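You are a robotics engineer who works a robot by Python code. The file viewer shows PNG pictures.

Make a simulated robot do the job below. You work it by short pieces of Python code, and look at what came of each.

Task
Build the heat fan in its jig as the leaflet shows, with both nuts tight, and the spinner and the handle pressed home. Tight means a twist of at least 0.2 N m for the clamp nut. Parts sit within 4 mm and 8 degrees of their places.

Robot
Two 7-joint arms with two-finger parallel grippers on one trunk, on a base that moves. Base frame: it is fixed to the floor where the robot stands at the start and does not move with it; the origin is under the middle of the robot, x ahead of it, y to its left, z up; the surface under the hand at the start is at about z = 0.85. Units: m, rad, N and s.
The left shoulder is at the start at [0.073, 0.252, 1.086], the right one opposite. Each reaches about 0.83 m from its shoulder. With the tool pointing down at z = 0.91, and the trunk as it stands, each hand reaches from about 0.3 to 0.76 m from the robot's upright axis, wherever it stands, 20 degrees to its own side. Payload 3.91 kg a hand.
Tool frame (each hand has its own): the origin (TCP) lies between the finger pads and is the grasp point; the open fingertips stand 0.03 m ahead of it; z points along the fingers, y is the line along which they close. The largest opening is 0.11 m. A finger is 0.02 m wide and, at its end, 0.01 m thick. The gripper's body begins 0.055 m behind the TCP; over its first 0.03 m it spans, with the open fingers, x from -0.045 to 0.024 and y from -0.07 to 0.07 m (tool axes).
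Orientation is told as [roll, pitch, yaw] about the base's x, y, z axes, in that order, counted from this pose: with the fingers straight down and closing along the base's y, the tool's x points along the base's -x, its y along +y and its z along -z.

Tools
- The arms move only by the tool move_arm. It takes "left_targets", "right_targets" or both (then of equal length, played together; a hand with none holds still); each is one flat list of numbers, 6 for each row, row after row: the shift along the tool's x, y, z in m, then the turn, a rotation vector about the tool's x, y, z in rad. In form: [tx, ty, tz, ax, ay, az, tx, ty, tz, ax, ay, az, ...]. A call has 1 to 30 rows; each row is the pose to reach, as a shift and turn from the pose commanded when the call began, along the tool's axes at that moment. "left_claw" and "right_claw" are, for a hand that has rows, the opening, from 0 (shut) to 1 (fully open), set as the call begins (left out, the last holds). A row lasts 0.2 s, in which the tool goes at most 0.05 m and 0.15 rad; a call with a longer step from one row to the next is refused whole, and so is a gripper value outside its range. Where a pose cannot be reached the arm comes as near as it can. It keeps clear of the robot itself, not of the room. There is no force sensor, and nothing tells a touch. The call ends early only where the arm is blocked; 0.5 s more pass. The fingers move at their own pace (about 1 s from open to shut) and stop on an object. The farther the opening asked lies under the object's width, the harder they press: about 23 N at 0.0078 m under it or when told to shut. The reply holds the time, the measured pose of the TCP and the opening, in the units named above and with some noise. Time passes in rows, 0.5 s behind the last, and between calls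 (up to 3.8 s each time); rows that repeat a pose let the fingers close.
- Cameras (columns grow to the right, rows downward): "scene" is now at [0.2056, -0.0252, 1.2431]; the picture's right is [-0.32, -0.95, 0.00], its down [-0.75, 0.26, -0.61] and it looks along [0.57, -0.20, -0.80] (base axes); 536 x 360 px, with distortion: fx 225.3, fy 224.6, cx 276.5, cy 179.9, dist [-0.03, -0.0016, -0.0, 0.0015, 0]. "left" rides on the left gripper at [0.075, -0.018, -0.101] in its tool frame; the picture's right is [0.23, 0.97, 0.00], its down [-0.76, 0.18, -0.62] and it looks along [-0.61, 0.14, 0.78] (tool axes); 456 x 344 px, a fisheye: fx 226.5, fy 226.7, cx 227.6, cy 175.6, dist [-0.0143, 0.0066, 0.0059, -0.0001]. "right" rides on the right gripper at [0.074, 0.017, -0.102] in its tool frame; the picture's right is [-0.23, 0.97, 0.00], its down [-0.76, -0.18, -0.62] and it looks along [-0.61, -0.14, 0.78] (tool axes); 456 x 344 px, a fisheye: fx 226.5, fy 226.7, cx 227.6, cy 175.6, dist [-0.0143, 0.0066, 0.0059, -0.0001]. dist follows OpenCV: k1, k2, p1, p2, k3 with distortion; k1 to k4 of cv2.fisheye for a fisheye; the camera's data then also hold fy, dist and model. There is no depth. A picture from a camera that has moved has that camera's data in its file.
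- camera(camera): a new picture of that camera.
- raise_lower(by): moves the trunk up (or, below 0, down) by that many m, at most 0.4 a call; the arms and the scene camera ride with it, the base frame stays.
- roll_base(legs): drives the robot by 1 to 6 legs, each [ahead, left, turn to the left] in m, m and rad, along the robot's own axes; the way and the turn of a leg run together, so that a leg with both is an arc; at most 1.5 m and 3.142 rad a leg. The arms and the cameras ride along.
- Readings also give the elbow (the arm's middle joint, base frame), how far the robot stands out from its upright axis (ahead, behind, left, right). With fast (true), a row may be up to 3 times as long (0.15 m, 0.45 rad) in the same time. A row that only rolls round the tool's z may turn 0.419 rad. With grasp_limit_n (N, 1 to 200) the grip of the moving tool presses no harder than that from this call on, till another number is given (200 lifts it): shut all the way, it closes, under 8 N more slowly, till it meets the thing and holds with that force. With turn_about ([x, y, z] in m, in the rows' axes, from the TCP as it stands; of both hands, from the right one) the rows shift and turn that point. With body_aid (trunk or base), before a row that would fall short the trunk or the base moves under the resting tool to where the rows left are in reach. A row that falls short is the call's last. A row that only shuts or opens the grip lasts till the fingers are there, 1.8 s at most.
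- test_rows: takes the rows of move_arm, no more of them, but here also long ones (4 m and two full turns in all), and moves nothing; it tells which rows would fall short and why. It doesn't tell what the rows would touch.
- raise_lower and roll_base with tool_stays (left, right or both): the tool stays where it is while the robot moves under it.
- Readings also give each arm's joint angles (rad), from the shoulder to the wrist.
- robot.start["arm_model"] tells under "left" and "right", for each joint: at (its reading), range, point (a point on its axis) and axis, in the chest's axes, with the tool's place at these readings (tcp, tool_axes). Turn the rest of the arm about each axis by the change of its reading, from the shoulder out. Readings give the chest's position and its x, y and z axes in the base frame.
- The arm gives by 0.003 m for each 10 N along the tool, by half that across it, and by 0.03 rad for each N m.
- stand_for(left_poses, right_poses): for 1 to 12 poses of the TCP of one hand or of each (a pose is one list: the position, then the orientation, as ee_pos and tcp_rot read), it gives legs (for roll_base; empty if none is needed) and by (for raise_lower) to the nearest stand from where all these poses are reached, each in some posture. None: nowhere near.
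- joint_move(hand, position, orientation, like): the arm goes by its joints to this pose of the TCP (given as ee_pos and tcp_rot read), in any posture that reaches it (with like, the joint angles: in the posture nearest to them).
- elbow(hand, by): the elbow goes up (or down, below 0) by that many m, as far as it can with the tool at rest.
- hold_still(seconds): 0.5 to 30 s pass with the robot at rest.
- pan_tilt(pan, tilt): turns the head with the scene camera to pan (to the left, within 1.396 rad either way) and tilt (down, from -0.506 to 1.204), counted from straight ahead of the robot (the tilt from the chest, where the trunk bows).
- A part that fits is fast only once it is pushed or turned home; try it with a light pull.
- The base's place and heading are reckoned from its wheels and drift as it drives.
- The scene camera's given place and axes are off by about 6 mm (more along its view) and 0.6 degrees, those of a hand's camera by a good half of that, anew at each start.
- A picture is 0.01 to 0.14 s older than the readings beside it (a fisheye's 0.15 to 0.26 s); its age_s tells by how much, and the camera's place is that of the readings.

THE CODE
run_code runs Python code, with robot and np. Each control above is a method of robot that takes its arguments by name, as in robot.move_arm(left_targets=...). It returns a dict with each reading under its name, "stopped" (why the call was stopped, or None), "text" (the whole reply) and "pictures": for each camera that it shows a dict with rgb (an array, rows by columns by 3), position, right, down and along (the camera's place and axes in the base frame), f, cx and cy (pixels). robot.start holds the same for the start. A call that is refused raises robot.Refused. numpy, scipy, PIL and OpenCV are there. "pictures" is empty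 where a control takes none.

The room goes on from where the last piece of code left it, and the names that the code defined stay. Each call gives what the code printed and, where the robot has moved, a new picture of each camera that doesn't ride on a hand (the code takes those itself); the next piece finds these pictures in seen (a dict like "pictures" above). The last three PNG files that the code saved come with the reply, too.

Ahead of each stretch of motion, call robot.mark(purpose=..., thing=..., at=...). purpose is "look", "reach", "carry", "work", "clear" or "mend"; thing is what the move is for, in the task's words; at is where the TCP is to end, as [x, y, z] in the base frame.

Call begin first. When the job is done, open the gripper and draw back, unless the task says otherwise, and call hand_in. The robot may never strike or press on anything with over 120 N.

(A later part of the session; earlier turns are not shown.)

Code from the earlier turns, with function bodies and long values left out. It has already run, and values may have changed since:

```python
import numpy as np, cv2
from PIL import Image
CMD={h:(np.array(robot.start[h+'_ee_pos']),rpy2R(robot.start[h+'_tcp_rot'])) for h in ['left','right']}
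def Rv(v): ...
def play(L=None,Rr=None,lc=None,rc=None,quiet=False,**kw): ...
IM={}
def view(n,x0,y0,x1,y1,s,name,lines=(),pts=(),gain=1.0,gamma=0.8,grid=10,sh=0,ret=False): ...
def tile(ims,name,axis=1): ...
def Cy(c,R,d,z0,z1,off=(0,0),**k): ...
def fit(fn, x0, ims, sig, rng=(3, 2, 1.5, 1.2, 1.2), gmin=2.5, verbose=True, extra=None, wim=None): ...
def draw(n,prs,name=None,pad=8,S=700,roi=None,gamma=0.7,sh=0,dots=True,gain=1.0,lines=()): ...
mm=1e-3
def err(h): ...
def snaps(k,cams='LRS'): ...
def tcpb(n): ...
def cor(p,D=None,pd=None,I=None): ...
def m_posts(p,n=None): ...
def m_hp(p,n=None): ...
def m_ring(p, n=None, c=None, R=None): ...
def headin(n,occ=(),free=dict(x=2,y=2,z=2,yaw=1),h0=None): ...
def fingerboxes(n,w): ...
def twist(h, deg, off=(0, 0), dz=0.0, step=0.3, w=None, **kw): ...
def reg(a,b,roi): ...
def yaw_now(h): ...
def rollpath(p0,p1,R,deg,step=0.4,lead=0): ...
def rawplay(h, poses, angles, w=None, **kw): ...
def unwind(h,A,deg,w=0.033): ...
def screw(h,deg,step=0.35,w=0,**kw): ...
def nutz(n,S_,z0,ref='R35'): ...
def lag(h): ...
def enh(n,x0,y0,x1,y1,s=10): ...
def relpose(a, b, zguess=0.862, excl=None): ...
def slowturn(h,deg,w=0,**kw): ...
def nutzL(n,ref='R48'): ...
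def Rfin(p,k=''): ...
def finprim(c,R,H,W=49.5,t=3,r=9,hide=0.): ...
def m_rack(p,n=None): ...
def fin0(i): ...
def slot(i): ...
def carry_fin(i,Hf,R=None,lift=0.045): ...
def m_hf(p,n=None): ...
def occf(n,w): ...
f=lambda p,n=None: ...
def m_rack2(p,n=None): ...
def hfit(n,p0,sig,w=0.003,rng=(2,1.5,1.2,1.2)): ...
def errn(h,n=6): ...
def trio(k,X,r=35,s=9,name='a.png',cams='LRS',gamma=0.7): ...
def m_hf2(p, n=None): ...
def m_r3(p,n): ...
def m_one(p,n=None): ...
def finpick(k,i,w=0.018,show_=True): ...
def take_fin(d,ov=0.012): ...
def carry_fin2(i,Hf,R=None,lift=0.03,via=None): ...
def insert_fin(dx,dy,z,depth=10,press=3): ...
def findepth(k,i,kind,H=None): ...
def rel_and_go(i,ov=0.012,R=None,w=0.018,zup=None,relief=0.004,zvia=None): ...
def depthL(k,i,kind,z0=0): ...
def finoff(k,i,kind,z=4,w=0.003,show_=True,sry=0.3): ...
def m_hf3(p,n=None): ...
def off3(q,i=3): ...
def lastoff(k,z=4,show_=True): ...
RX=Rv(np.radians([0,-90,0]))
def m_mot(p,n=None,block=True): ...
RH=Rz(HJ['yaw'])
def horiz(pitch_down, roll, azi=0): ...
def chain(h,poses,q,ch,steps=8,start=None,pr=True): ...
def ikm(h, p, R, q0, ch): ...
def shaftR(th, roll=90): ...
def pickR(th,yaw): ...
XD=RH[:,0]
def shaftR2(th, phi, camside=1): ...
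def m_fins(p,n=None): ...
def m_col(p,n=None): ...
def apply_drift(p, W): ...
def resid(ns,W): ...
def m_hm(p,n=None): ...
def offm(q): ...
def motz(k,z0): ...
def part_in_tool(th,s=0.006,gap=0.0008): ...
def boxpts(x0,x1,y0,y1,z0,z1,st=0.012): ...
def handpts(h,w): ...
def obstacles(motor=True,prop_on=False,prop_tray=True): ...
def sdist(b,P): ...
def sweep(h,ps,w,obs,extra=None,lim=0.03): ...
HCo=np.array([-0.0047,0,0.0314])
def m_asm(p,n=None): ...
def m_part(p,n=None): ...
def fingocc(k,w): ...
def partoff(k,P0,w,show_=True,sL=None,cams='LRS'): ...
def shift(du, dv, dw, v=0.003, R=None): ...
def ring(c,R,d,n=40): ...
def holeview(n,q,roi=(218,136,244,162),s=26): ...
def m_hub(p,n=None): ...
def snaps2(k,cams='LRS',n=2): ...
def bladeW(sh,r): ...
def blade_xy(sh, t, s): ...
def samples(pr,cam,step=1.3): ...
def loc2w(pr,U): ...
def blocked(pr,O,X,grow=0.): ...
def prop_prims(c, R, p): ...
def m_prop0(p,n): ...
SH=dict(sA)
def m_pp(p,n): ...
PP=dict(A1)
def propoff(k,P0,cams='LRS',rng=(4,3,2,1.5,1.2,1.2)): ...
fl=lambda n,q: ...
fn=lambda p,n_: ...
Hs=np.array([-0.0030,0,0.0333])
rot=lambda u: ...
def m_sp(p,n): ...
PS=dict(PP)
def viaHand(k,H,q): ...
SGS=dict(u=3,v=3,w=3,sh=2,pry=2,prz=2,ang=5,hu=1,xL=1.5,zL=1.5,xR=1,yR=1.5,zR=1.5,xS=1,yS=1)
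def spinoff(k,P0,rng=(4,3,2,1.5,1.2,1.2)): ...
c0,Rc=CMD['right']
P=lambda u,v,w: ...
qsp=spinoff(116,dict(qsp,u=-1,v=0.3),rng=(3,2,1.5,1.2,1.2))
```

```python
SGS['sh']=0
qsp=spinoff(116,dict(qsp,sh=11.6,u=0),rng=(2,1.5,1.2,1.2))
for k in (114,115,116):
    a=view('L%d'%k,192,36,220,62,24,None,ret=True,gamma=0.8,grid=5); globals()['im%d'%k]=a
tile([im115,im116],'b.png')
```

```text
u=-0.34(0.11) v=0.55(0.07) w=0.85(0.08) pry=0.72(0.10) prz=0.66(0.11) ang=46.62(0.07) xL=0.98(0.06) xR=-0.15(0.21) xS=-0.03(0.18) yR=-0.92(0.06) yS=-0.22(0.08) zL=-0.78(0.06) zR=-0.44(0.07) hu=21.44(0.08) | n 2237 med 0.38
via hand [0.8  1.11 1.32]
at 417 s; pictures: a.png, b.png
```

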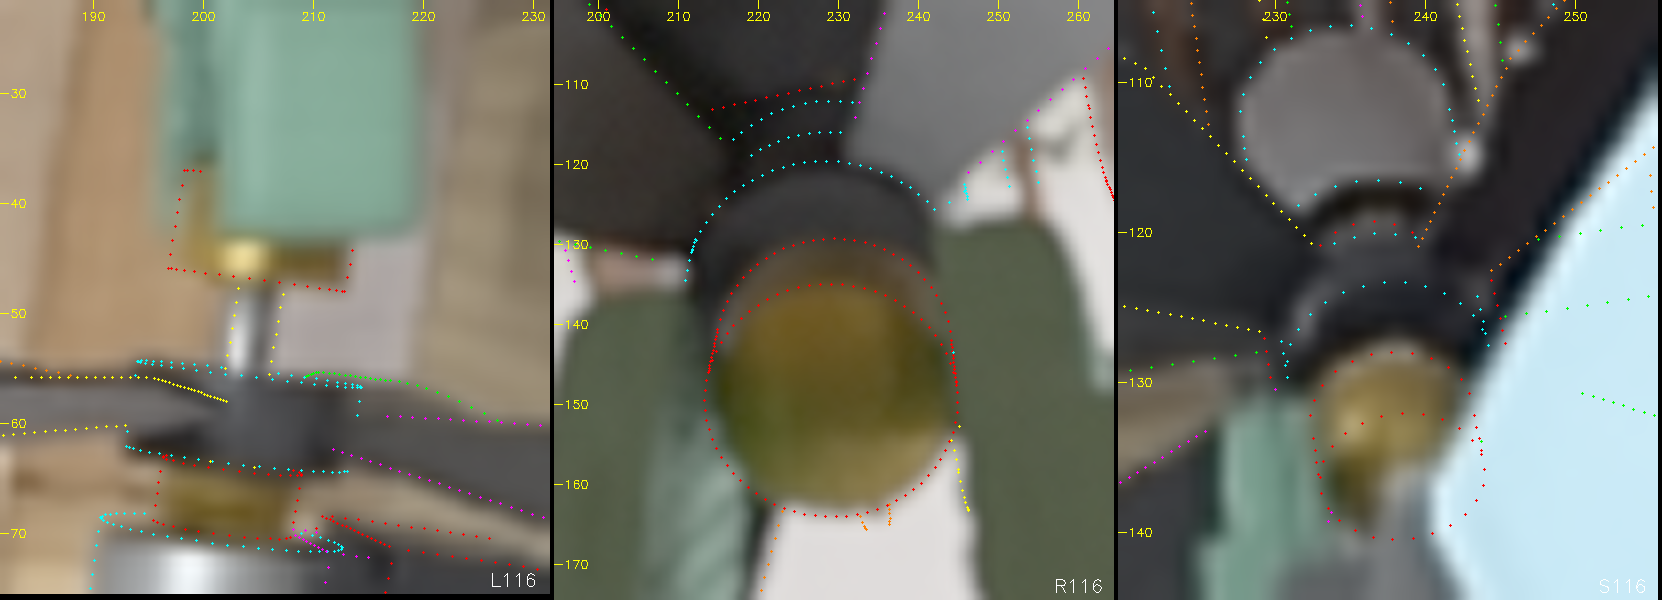

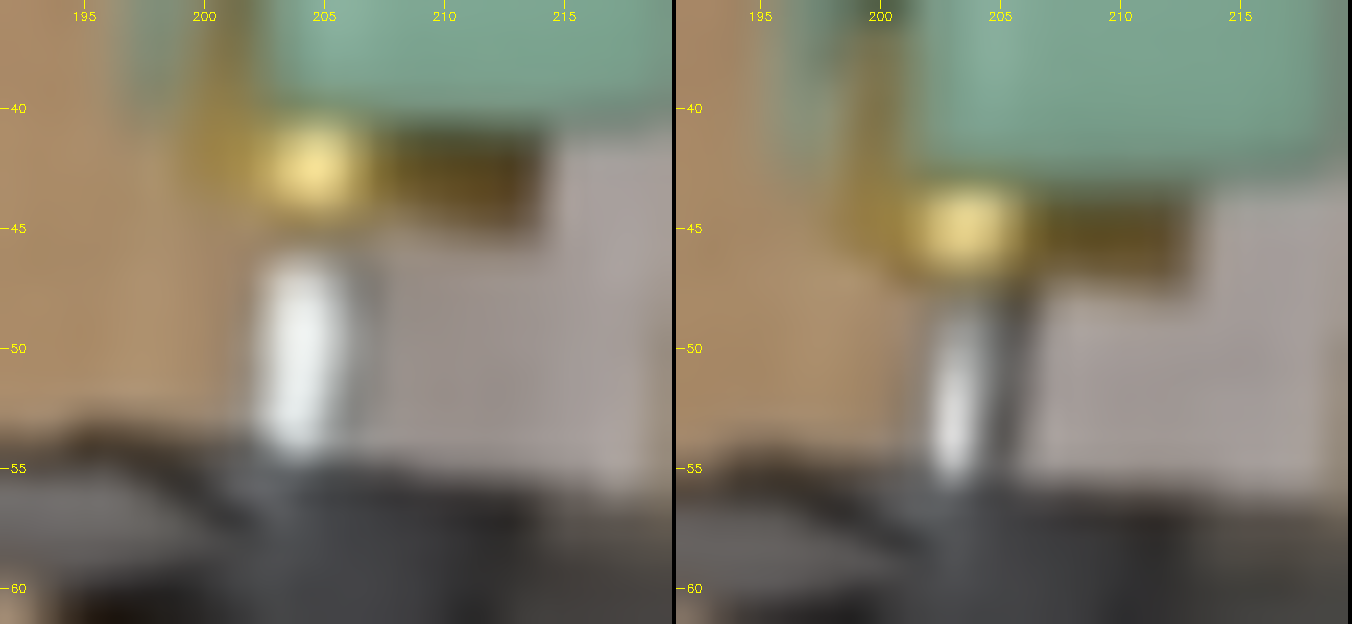

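```python
def flow(n1,n2,pts,h=7):
    a=IM[n1]['rgb'].mean(2).astype(np.float32); b=IM[n2]['rgb'].mean(2).astype(np.float32); o=[]
    for nm,(u,v) in pts.items():
        T=cv2.resize(a[v-h:v+h+1,u-h:u+h+1],None,fx=8,fy=8,interpolation=cv2.INTER_CUBIC); I=cv2.resize(b[v-h-3:v+h+4,u-h-3:u+h+4],None,fx=8,fy=8,interpolation=cv2.INTER_CUBIC)
        S=cv2.matchTemplate(I,T,cv2.TM_CCOEFF_NORMED); j,i=np.unravel_index(S.argmax(),S.shape); o.append('%s (%.2f,%.2f) %.2f'%(nm,i/8-3,j/8-3,S.max()))
    print(n1,n2,'; '.join(o))
Image.fromarray(view('L116',140,40,345,200,6,None,ret=True,gamma=0.7)).save('a.png')
PT={'fin top':(156,130),'motor':(190,92),'boss':(233,74),'nut':(216,124),'ledge':(226,156),'sleeve foot':(294,134),'base':(300,104),'jig screw':(319,100),'jig corner':(259,76),'bench':(168,52)}
flow('L115','L116',PT); flow('L112','L115',PT); flow('L110','L111',PT)
```

```text
L115 L116 fin top (0.12,0.38) 1.00; motor (0.12,0.62) 0.99; boss (0.00,0.75) 0.98; nut (0.25,-0.25) 0.95; ledge (0.12,0.50) 0.99; sleeve foot (0.00,0.50) 1.00; base (-0.75,0.00) 1.00; jig screw (0.00,0.38) 0.98; jig corner (-0.12,0.38) 0.99; bench (0.25,1.75) 0.88
L112 L115 fin top (0.12,0.12) 1.00; motor (0.12,0.00) 1.00; boss (0.25,0.12) 0.93; nut (0.00,0.00) 0.98; ledge (0.00,0.00) 1.00; sleeve foot (0.12,0.00) 1.00; base (-0.12,0.00) 1.00; jig screw (0.12,0.12) 0.99; jig corner (0.00,0.00) 1.00; bench (0.12,-0.12) 0.89
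L110 L111 fin top (0.25,0.62) 1.00; motor (-0.12,0.62) 0.98; boss (-0.50,1.75) 0.83; nut (0.12,0.00) 0.95; ledge (0.12,0.50) 0.99; sleeve foot (0.25,0.62) 0.99; base (1.12,1.00) 1.00; jig screw (0.25,0.50) 0.99; jig corner (0.00,1.12) 0.31; bench (-0.88,-3.00) 0.25
at 417 s; pictures: a.png
```

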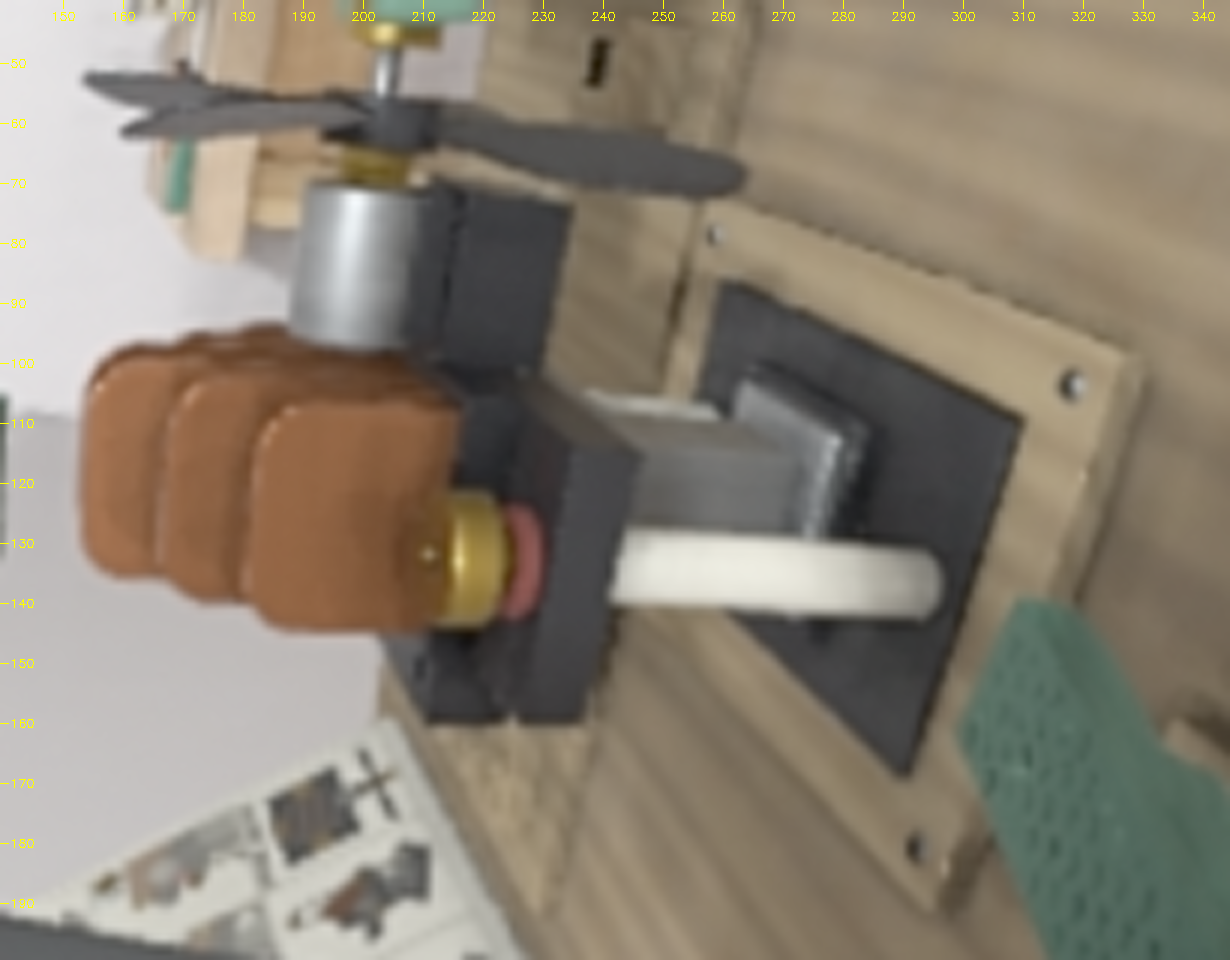

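```python
c0,Rc=CMD['right']; P=lambda u,v,w:(c0+RH@np.array([u,v,w])*mm,Rc)
robot.mark(purpose='mend',thing='spinner',at=[float(v) for v in c0+XD*0.003])
ps=[P(-0.9,-0.4,0),P(-1.0,-0.9,0.1),P(-0.9,-1.1,0.5),P(-0.8,-0.8,0.9),P(-0.7,-0.2,1.0),P(-0.6,0.3,0.7),P(-0.5,0.4,0.0),P(-0.4,0.1,-0.7),P(-0.3,-0.5,-0.9),P(-0.2,-1.0,-0.5),P(0,-0.6,0),P(0.5,-0.4,0.1)]
play(Rr=ps)
snaps(117)
qsp=spinoff(117,dict(qsp,u=-1,v=0.3,w=0.3),rng=(3,2,1.5,1.2,1.2))
```

```text
right t 419.3 pos [ 0.2733 -0.0603  0.9908] err mm [-3.8 -1.   0.9] rot err [ 0.0002 -0.0018  0.0028] open 0.0192 q [2.604, -0.005, -2.3, 2.271, -2.538, 1.799, -0.574] 
u=-1.26(0.11) v=0.42(0.08) w=0.37(0.08) pry=1.91(0.10) prz=0.49(0.10) ang=46.62(0.07) xL=1.36(0.06) xR=-0.61(0.23) xS=1.57(0.19) yR=-0.56(0.06) yS=-0.45(0.08) zL=-0.79(0.06) zR=-0.26(0.08) hu=22.19(0.09) | n 2155 med 0.39
via hand [1.81 1.02 0.86]
at 419 s; pictures: scene, a.png
```

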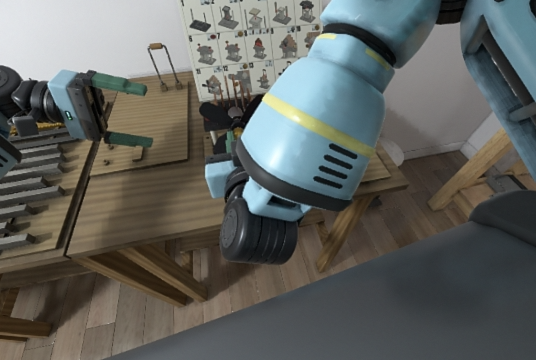

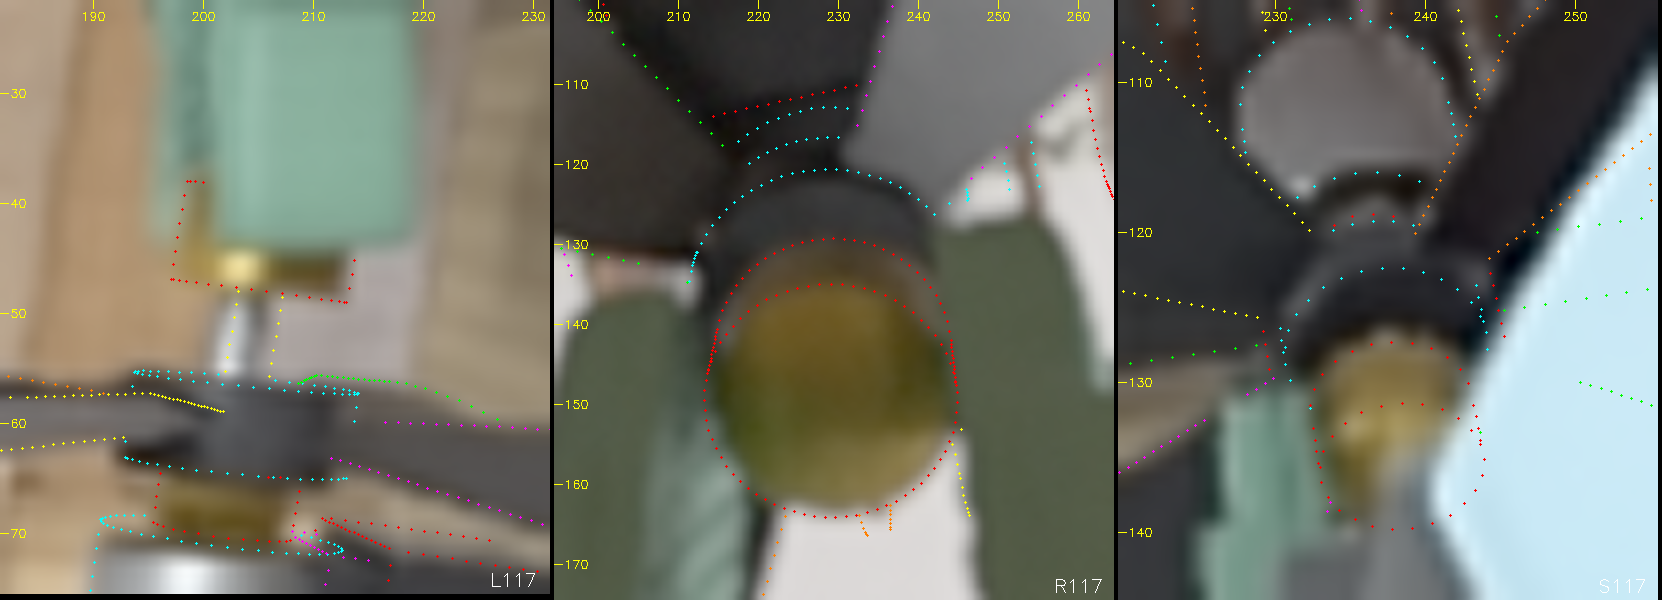

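```python
SG2=dict(u=3,v=3,w=3,pry=1,prz=1,ang=5,hu=1,xL=1.5,zL=1.5,xR=1,yR=1.5,zR=1.5,xS=1,yS=1,mry=2,mrz=2,mox=0.7,moy=0.4,moz=0.5)
def spinoff2(k,P0,rng=(2,1.5,1.2,1.2),show_=True):
    q=fit(m_sp,P0,[c+str(k) for c in 'LRS'],SG2,rng=rng); print('   via hand',viaHand(k,Hs,q))
    if show_: tile([draw('L%d'%k,m_sp(q,'L%d'%k),None,S=740,roi=(180,30,240,104)),draw('R%d'%k,m_sp(q,'R%d'%k),None,S=740,roi=(195,100,265,175),gamma=0.5),draw('S%d'%k,m_sp(q,'S%d'%k),None,S=600,roi=(220,105,256,145))],'a.png')
    return q
Q={}
for k,u0,m in ((114,6.7,0.4),(115,2.5,0.4),(116,0,1.2),(117,0,2.2)):
    Q[k]=spinoff2(k,dict(qsp,u=u0,v=0.3,w=0,mry=m,pry=-0.4,prz=0.5,hu=20.6),show_=(k==117))
tile([view('L%d'%k,186,36,226,76,16,None,ret=True,gamma=0.8,grid=5) for k in (115,116,117)],'b.png')
```

```text
mox=47.69(0.13) moy=-0.29(0.15) moz=39.12(0.14) mry=0.54(0.27) mrz=0.06(0.28) u=7.03(0.14) v=-0.13(0.20) w=-0.20(0.19) pry=-0.50(0.29) prz=0.35(0.30) ang=46.61(0.06) xL=0.24(0.07) xR=1.40(0.22) xS=-0.76(0.20) yR=0.20(0.08) yS=0.19(0.08) zL=-0.64(0.07) zR=-0.99(0.09) hu=20.51(0.13) | n 2265 med 0.34
   via hand [-6.52  0.5   0.32]
mox=47.60(0.13) moy=-0.21(0.15) moz=39.09(0.14) mry=0.60(0.27) mrz=-0.15(0.29) u=2.76(0.14) v=0.95(0.18) w=-0.15(0.17) pry=-0.71(0.29) prz=0.61(0.30) ang=46.64(0.07) xL=0.20(0.07) xR=1.43(0.22) xS=-0.43(0.20) yR=-0.45(0.08) yS=0.10(0.08) zL=-0.69(0.07) zR=-1.15(0.09) hu=20.49(0.13) | n 2263 med 0.35
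   via hand [-2.19  1.33  0.47]
mox=47.31(0.13) moy=-0.28(0.14) moz=39.26(0.14) mry=1.08(0.26) mrz=0.18(0.28) u=0.22(0.14) v=0.92(0.17) w=0.45(0.15) pry=-0.08(0.27) prz=0.24(0.30) ang=46.68(0.07) xL=0.97(0.07) xR=0.21(0.22) xS=-0.05(0.20) yR=-0.54(0.08) yS=-0.16(0.08) zL=-0.86(0.07) zR=-0.45(0.09) hu=20.88(0.13) | n 2255 med 0.35
   via hand [-0.08  1.41  0.92]
mox=46.67(0.14) moy=-0.39(0.15) moz=39.66(0.14) mry=1.58(0.26) mrz=0.43(0.29) u=-0.07(0.14) v=0.84(0.17) w=-0.35(0.16) pry=0.48(0.27) prz=0.29(0.31) ang=46.82(0.07) xL=1.38(0.07) xR=-0.11(0.22) xS=1.16(0.21) yR=0.12(0.09) yS=-0.34(0.08) zL=-0.94(0.07) zR=-0.78(0.09) hu=20.94(0.14) | n 2222 med 0.36
   via hand [0.18 1.31 0.17]
at 419 s; pictures: a.png, b.png
```

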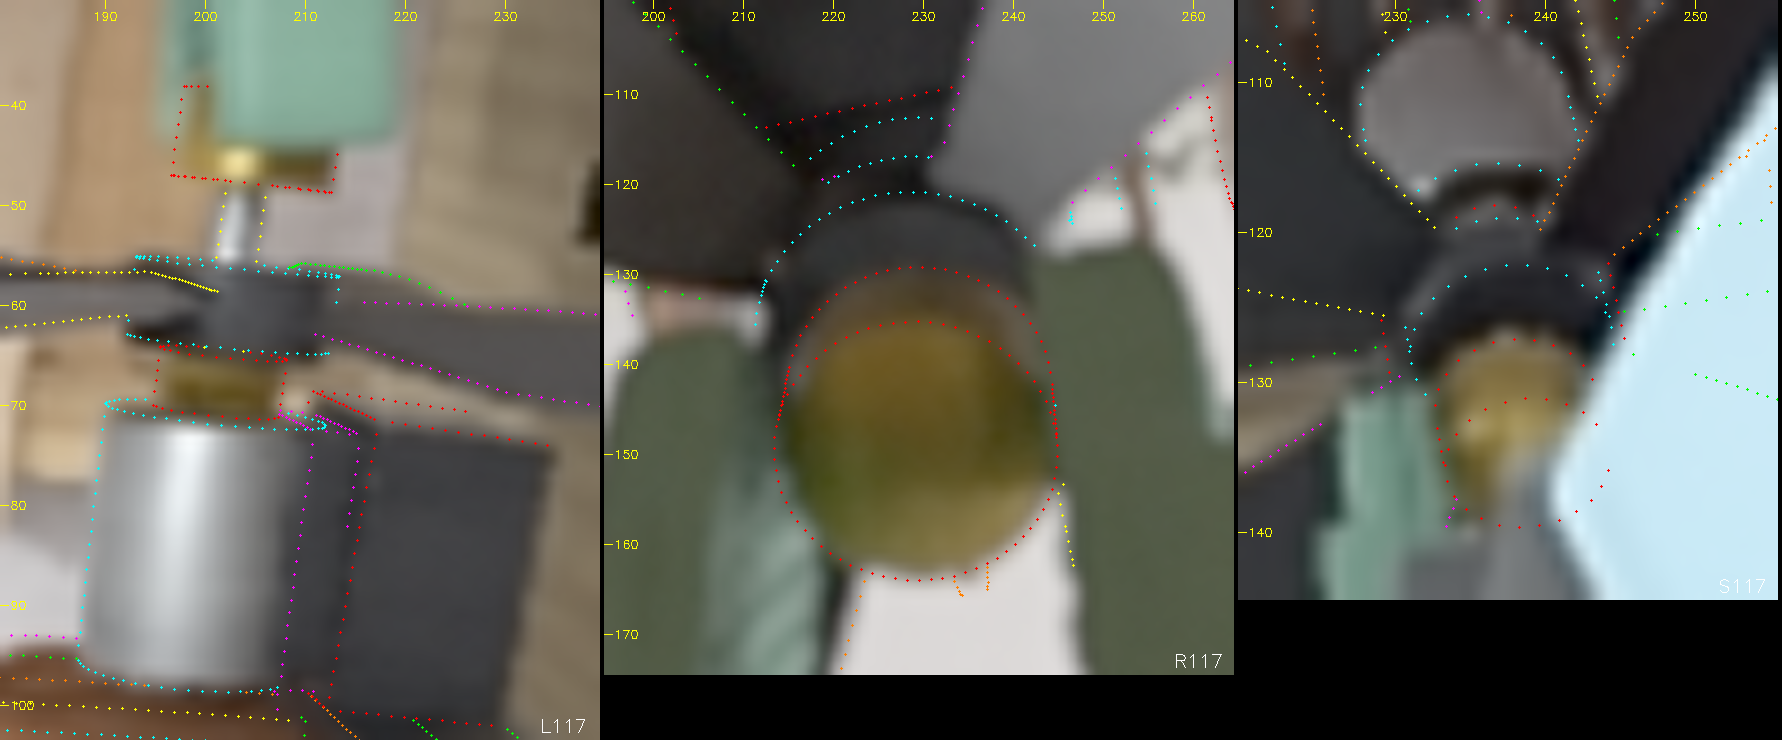

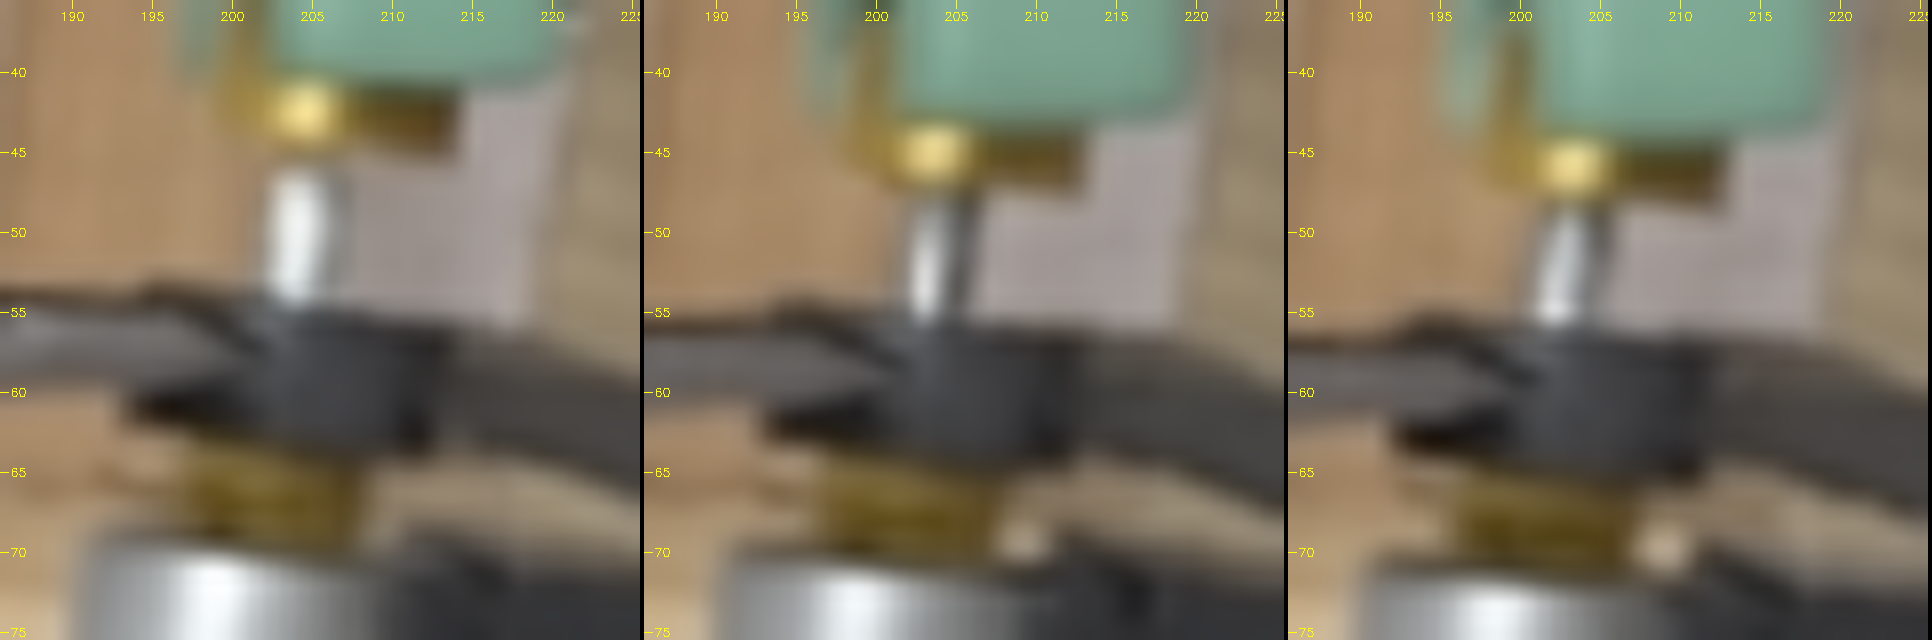

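```python
c0,Rc=CMD['right']; P=lambda u,v,w:(c0+RH@np.array([u,v,w])*mm,Rc)
play(Rr=[P(-2.0,0,0),P(-3.6,-0.2,0.1),P(-4.2,-0.5,0.2),P(-4.2,-0.6,0.2),P(-4.2,-0.6,0.2)])
snaps(118)
Q[118]=spinoff2(118,dict(Q[115],u=1.5,v=0.2,w=0))
Image.fromarray(view('L118',186,36,226,76,16,None,ret=True,gamma=0.8,grid=5)).save('b.png')
```

```text
right t 420.4 pos [ 0.274  -0.0618  0.9895] err mm [ 1.1 -2.3 -0.6] rot err [ 0.0013  0.0021 -0.0003] open 0.0192 q [2.601, -0.007, -2.3, 2.274, -2.536, 1.805, -0.571] 
mox=46.99(0.14) moy=-0.41(0.15) moz=39.50(0.14) mry=2.05(0.25) mrz=0.53(0.28) u=0.09(0.14) v=0.80(0.17) w=-0.63(0.16) pry=-0.42(0.27) prz=0.65(0.30) ang=46.84(0.07) xL=0.43(0.07) xR=0.18(0.23) xS=-0.42(0.20) yR=-0.99(0.09) yS=-0.20(0.08) zL=-0.34(0.07) zR=-1.09(0.09) hu=20.72(0.13) | n 2210 med 0.35
   via hand [-0.1   1.27 -0.15]
at 420 s; pictures: scene, a.png, b.png
```

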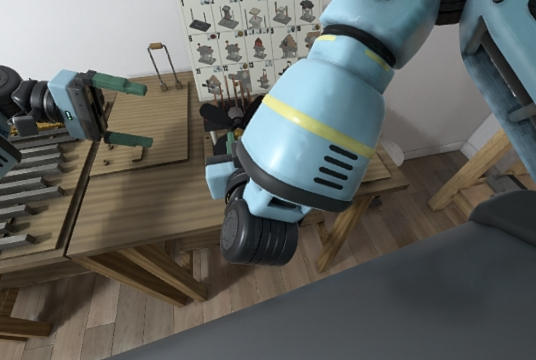

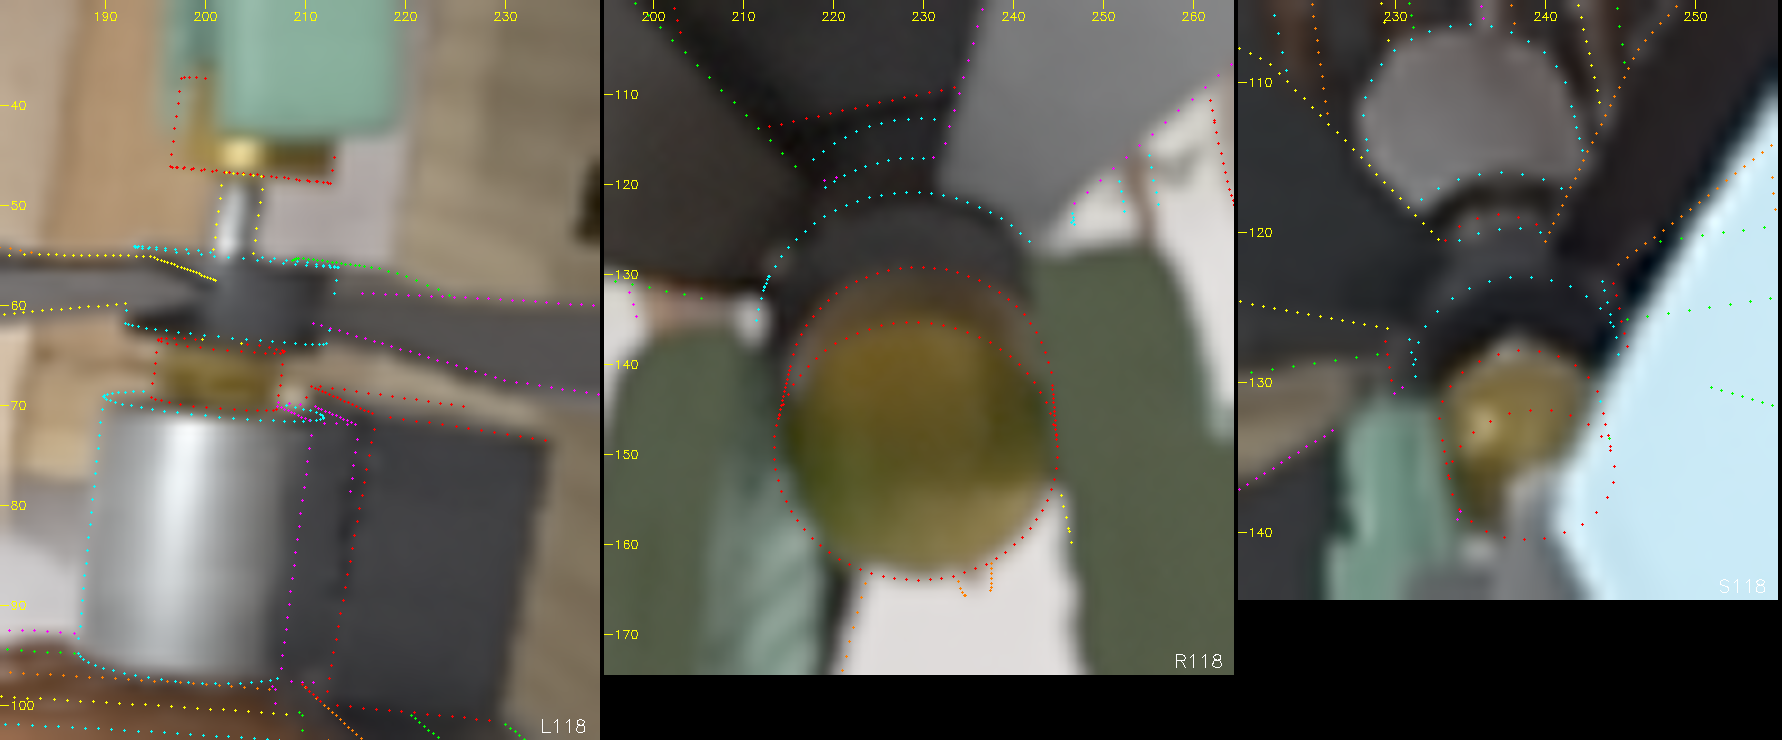

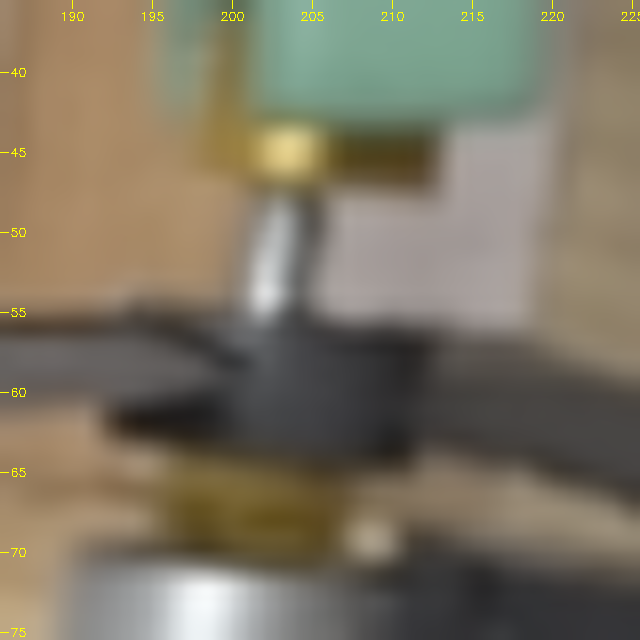

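```python
c0,Rc=CMD['right']; P=lambda u,v,w:(c0+RH@np.array([u,v,w])*mm,Rc)
play(Rr=[P(-1.4,0,0),P(-2.2,0,0),P(-2.2,0,0),P(-2.2,0,0)])
snaps(119)
Q[119]=spinoff2(119,dict(Q[115],u=1.8,v=0.2,w=0))
Image.fromarray(view('L119',186,36,226,76,16,None,ret=True,gamma=0.8,grid=5)).save('b.png')
```

```text
right t 421.3 pos [ 0.2707 -0.0605  0.99  ] err mm [-0.  -1.3 -0.1] rot err [ 0.0013  0.0021 -0.0013] open 0.0192 q [2.601, -0.01, -2.297, 2.278, -2.532, 1.81, -0.567] 
mox=47.02(0.13) moy=-0.48(0.15) moz=39.10(0.14) mry=0.38(0.26) mrz=-0.13(0.29) u=2.18(0.14) v=0.69(0.18) w=1.16(0.17) pry=-0.42(0.28) prz=0.78(0.31) ang=47.01(0.07) xL=0.40(0.07) xR=-0.04(0.22) xS=-0.57(0.19) yR=-0.84(0.09) yS=-0.11(0.08) zL=-0.39(0.07) zR=-1.24(0.09) hu=20.55(0.13) | n 2257 med 0.37
   via hand [-2.49  1.39  1.25]
at 421 s; pictures: scene, a.png, b.png
```

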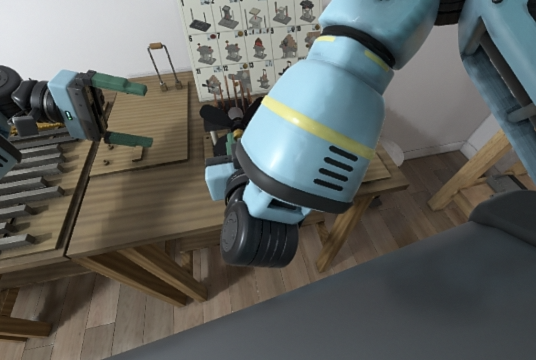

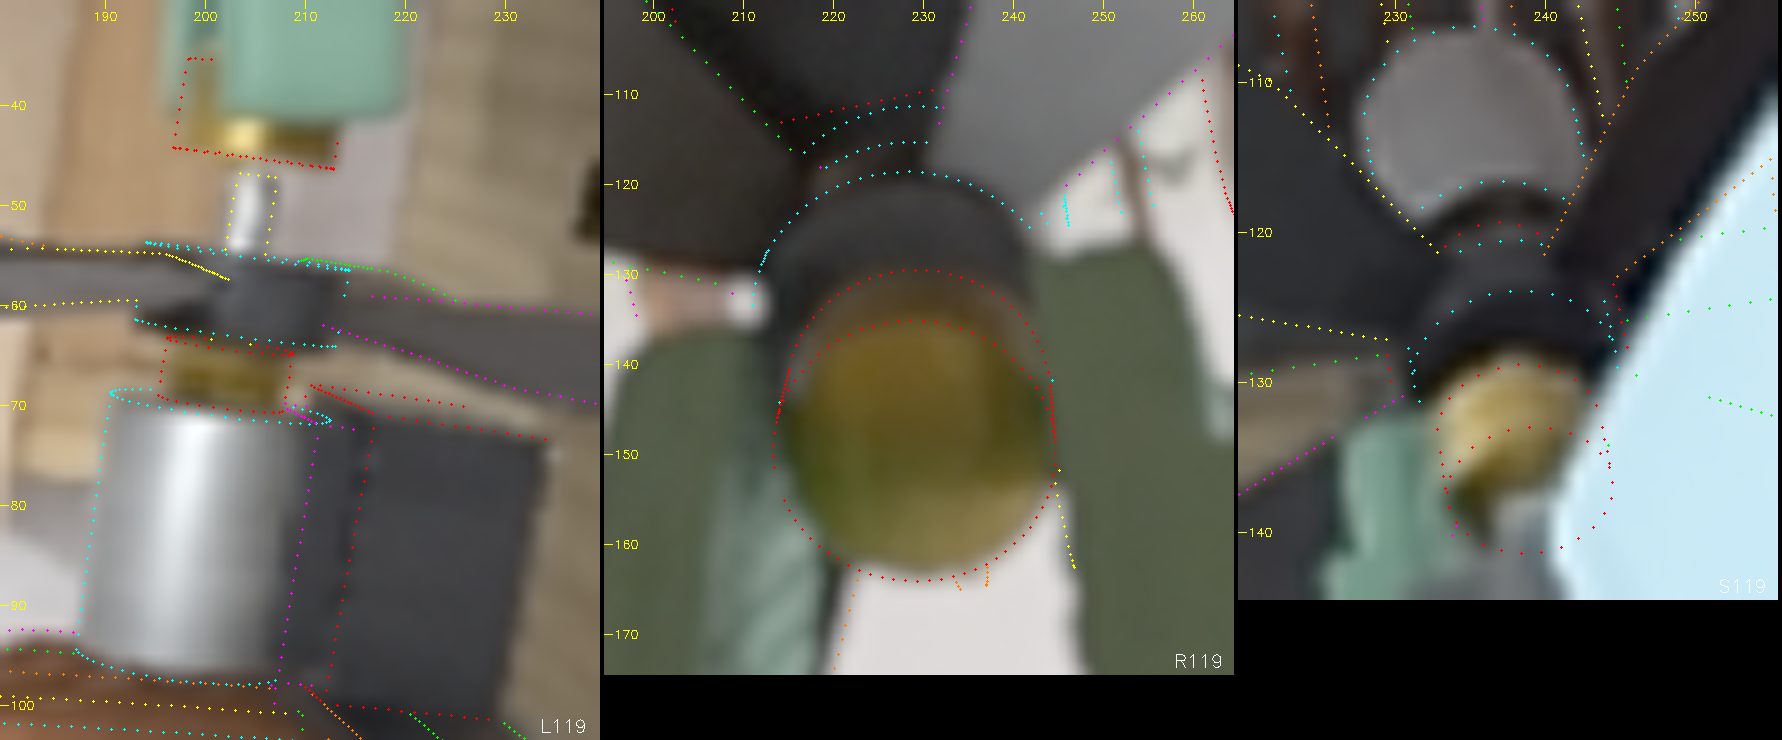

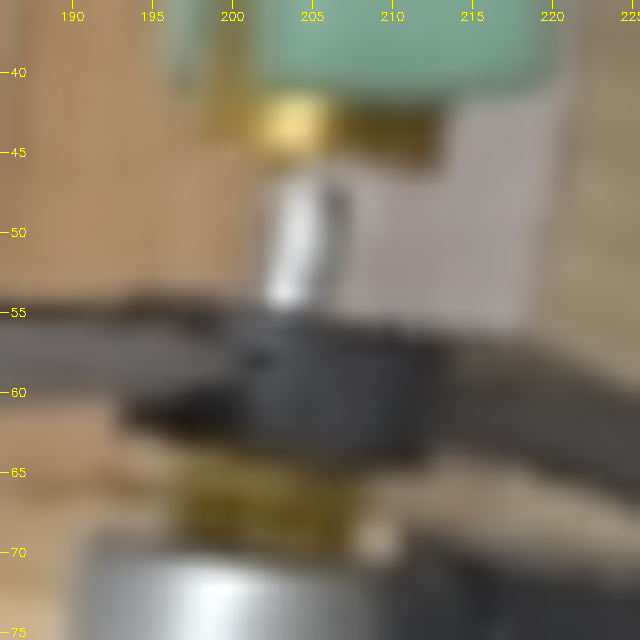

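```python
c0,Rc=CMD['right']; P=lambda u,v,w:(c0+RH@np.array([u,v,w])*mm,Rc)
robot.mark(purpose='carry',thing='spinner',at=[float(v) for v in c0+XD*0.012])
play(Rr=[P(1.0,-0.1,-0.2),P(1.8,-0.1,-0.3),P(1.8,-0.1,-0.3),P(1.8,-0.1,-0.3)])
snaps(120)
Q[120]=spinoff2(120,dict(Q[119],u=1.2,v=0.2,w=0.4))
Image.fromarray(view('L120',186,36,226,76,16,None,ret=True,gamma=0.8,grid=5)).save('b.png')
```

```text
right t 422.2 pos [ 0.2727 -0.0605  0.99  ] err mm [ 0.2 -1.   0.2] rot err [ 0.0011  0.0001 -0.0013] open 0.0192 q [2.601, -0.009, -2.3, 2.276, -2.536, 1.806, -0.569] 
mox=47.00(0.14) moy=-0.61(0.15) moz=39.05(0.14) mry=0.44(0.26) mrz=-0.16(0.28) u=0.85(0.14) v=0.66(0.17) w=1.13(0.16) pry=-0.53(0.28) prz=0.87(0.30) ang=46.94(0.06) xL=0.34(0.07) xR=-0.00(0.22) xS=-0.29(0.20) yR=-0.66(0.08) yS=-0.11(0.08) zL=-0.42(0.07) zR=-1.39(0.09) hu=20.52(0.13) | n 2262 med 0.35
   via hand [-0.82  1.31  1.37]
at 422 s; pictures: scene, a.png, b.png
```

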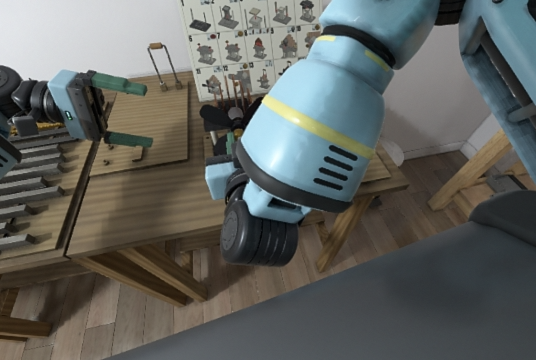

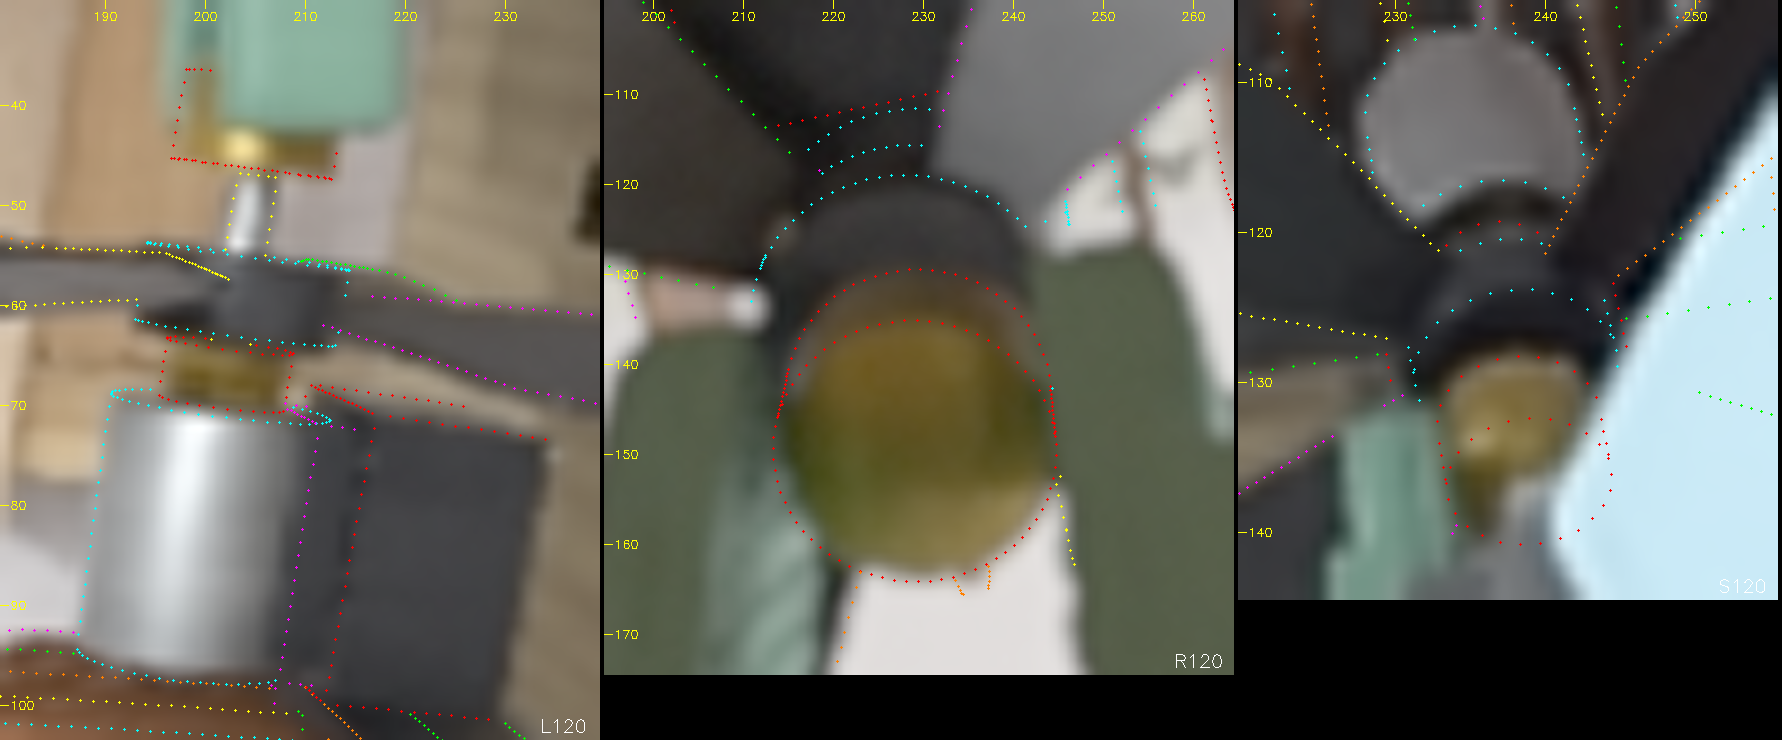

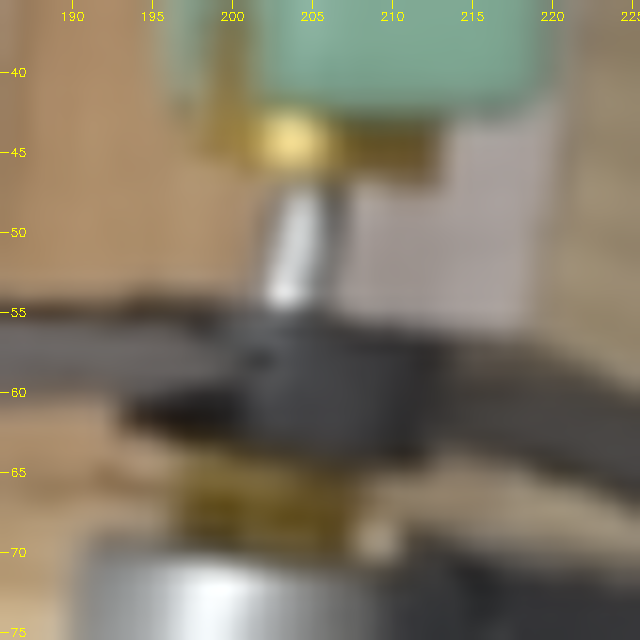

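```python
c0,Rc=CMD['right']; P=lambda u,v,w:(c0+RH@np.array([u,v,w])*mm,Rc)
play(Rr=[P(0,-0.6,-0.5),P(0,-0.9,-0.7),P(0,-0.9,-0.7),P(0,-0.9,-0.7)])
snaps(121)
Q[121]=spinoff2(121,dict(Q[120],u=0.8,v=0.,w=0.4))
Image.fromarray(view('L121',186,36,226,76,16,None,ret=True,gamma=0.8,grid=5)).save('b.png')
```

```text
right t 423.1 pos [ 0.2722 -0.0618  0.9882] err mm [-0.2 -1.4 -0.9] rot err [ 0.0011 -0.0009 -0.0003] open 0.0192 q [2.599, -0.007, -2.304, 2.278, -2.538, 1.808, -0.565] 
mox=47.12(0.13) moy=-0.56(0.16) moz=38.88(0.15) mry=1.05(0.29) mrz=-0.16(0.33) u=0.80(0.16) v=-0.31(0.20) w=-0.29(0.18) pry=-1.11(0.31) prz=0.85(0.34) ang=47.02(0.06) xL=0.33(0.07) xR=0.71(0.22) xS=-0.36(0.19) yR=-0.73(0.09) yS=-0.10(0.08) zL=-0.34(0.07) zR=-1.97(0.09) hu=20.73(0.13) | n 2245 med 0.37
   via hand [-1.22  0.15 -0.13]
at 423 s; pictures: scene, a.png, b.png
```

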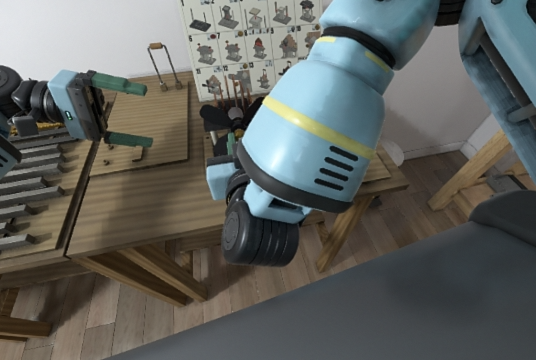

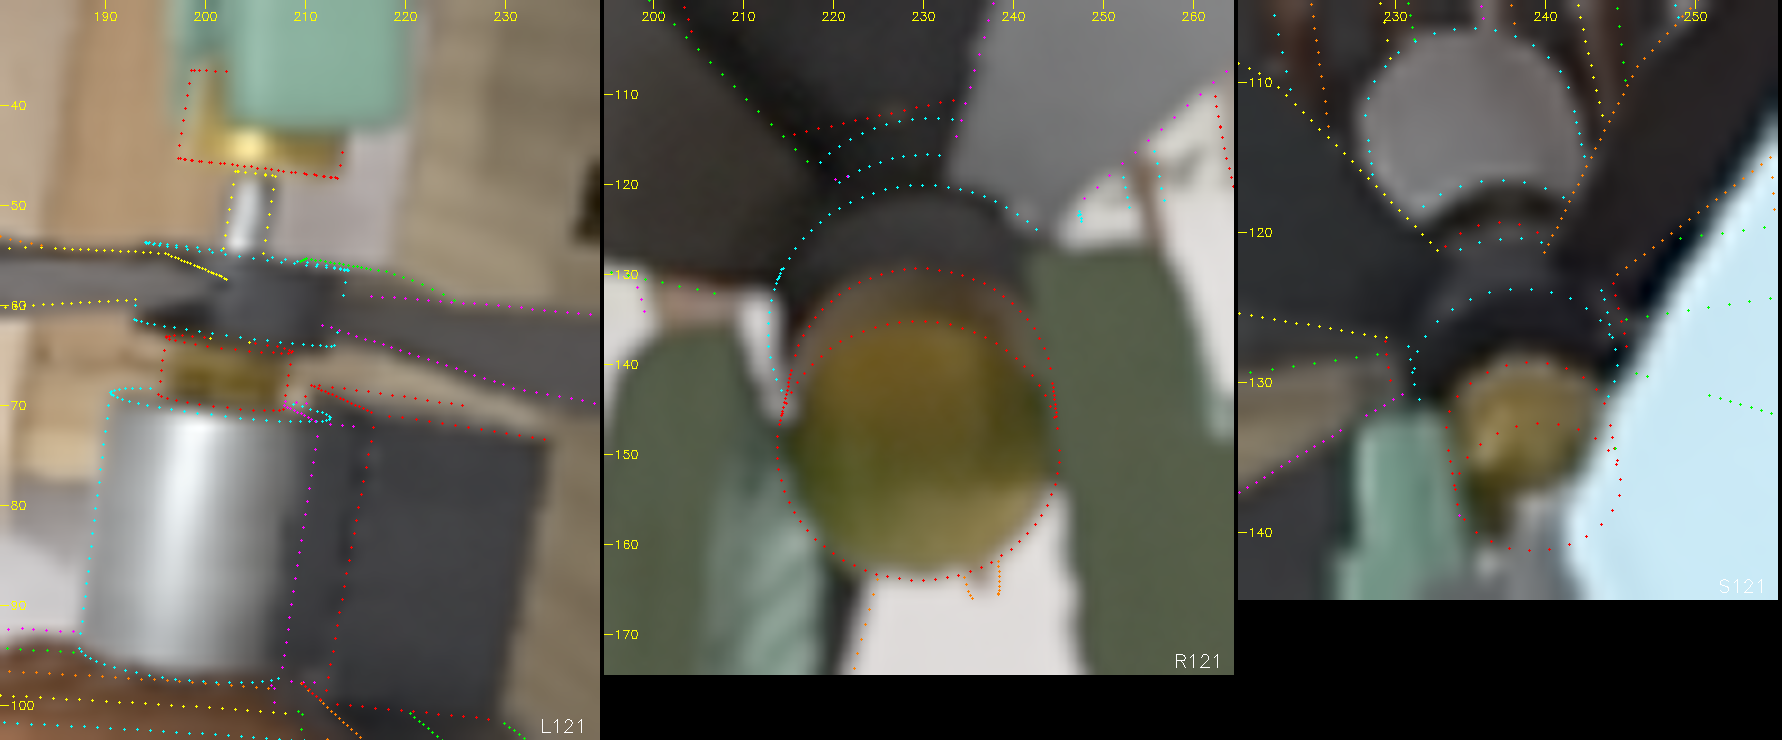

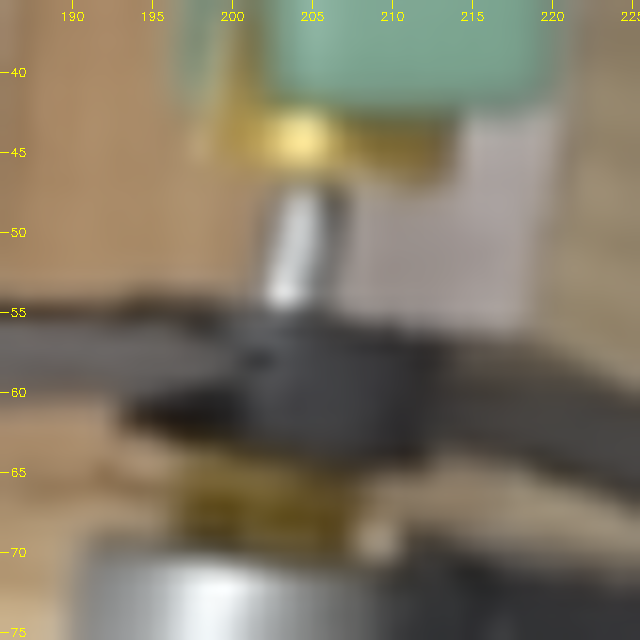

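```python
c0,Rc=CMD['right']; P=lambda u,v,w:(c0+RH@np.array([u,v,w])*mm,Rc)
play(Rr=[P(0.5,0.2,0.15),P(1.0,0.25,0.2),P(1.5,0.25,0.2),P(2.1,0.25,0.2),P(2.8,0.25,0.2),P(3.3,0.25,0.2)])
snaps(122)
Q[122]=spinoff2(122,dict(Q[120],u=-1.2,v=0.,w=0.),rng=(3,2,1.5,1.2,1.2))
Image.fromarray(view('L122',186,36,226,76,16,None,ret=True,gamma=0.8,grid=5)).save('b.png')
```

```text
right t 424.4 pos [ 0.2748 -0.0625  0.9896] err mm [-0.9 -2.   0.3] rot err [ 0.001   0.0012 -0.0012] open 0.0192 q [2.602, -0.003, -2.306, 2.271, -2.541, 1.798, -0.572] 
mox=47.03(0.14) moy=-0.55(0.16) moz=38.82(0.15) mry=0.82(0.28) mrz=-0.30(0.32) u=-1.13(0.15) v=-0.56(0.18) w=0.70(0.17) pry=-0.51(0.29) prz=0.14(0.33) ang=46.94(0.07) xL=0.42(0.07) xR=0.58(0.22) xS=-0.31(0.19) yR=-1.51(0.09) yS=-0.14(0.08) zL=-0.53(0.07) zR=-1.22(0.09) hu=20.75(0.13) | n 2240 med 0.37
   via hand [ 1.07 -0.    0.94]
at 424 s; pictures: scene, a.png, b.png
```

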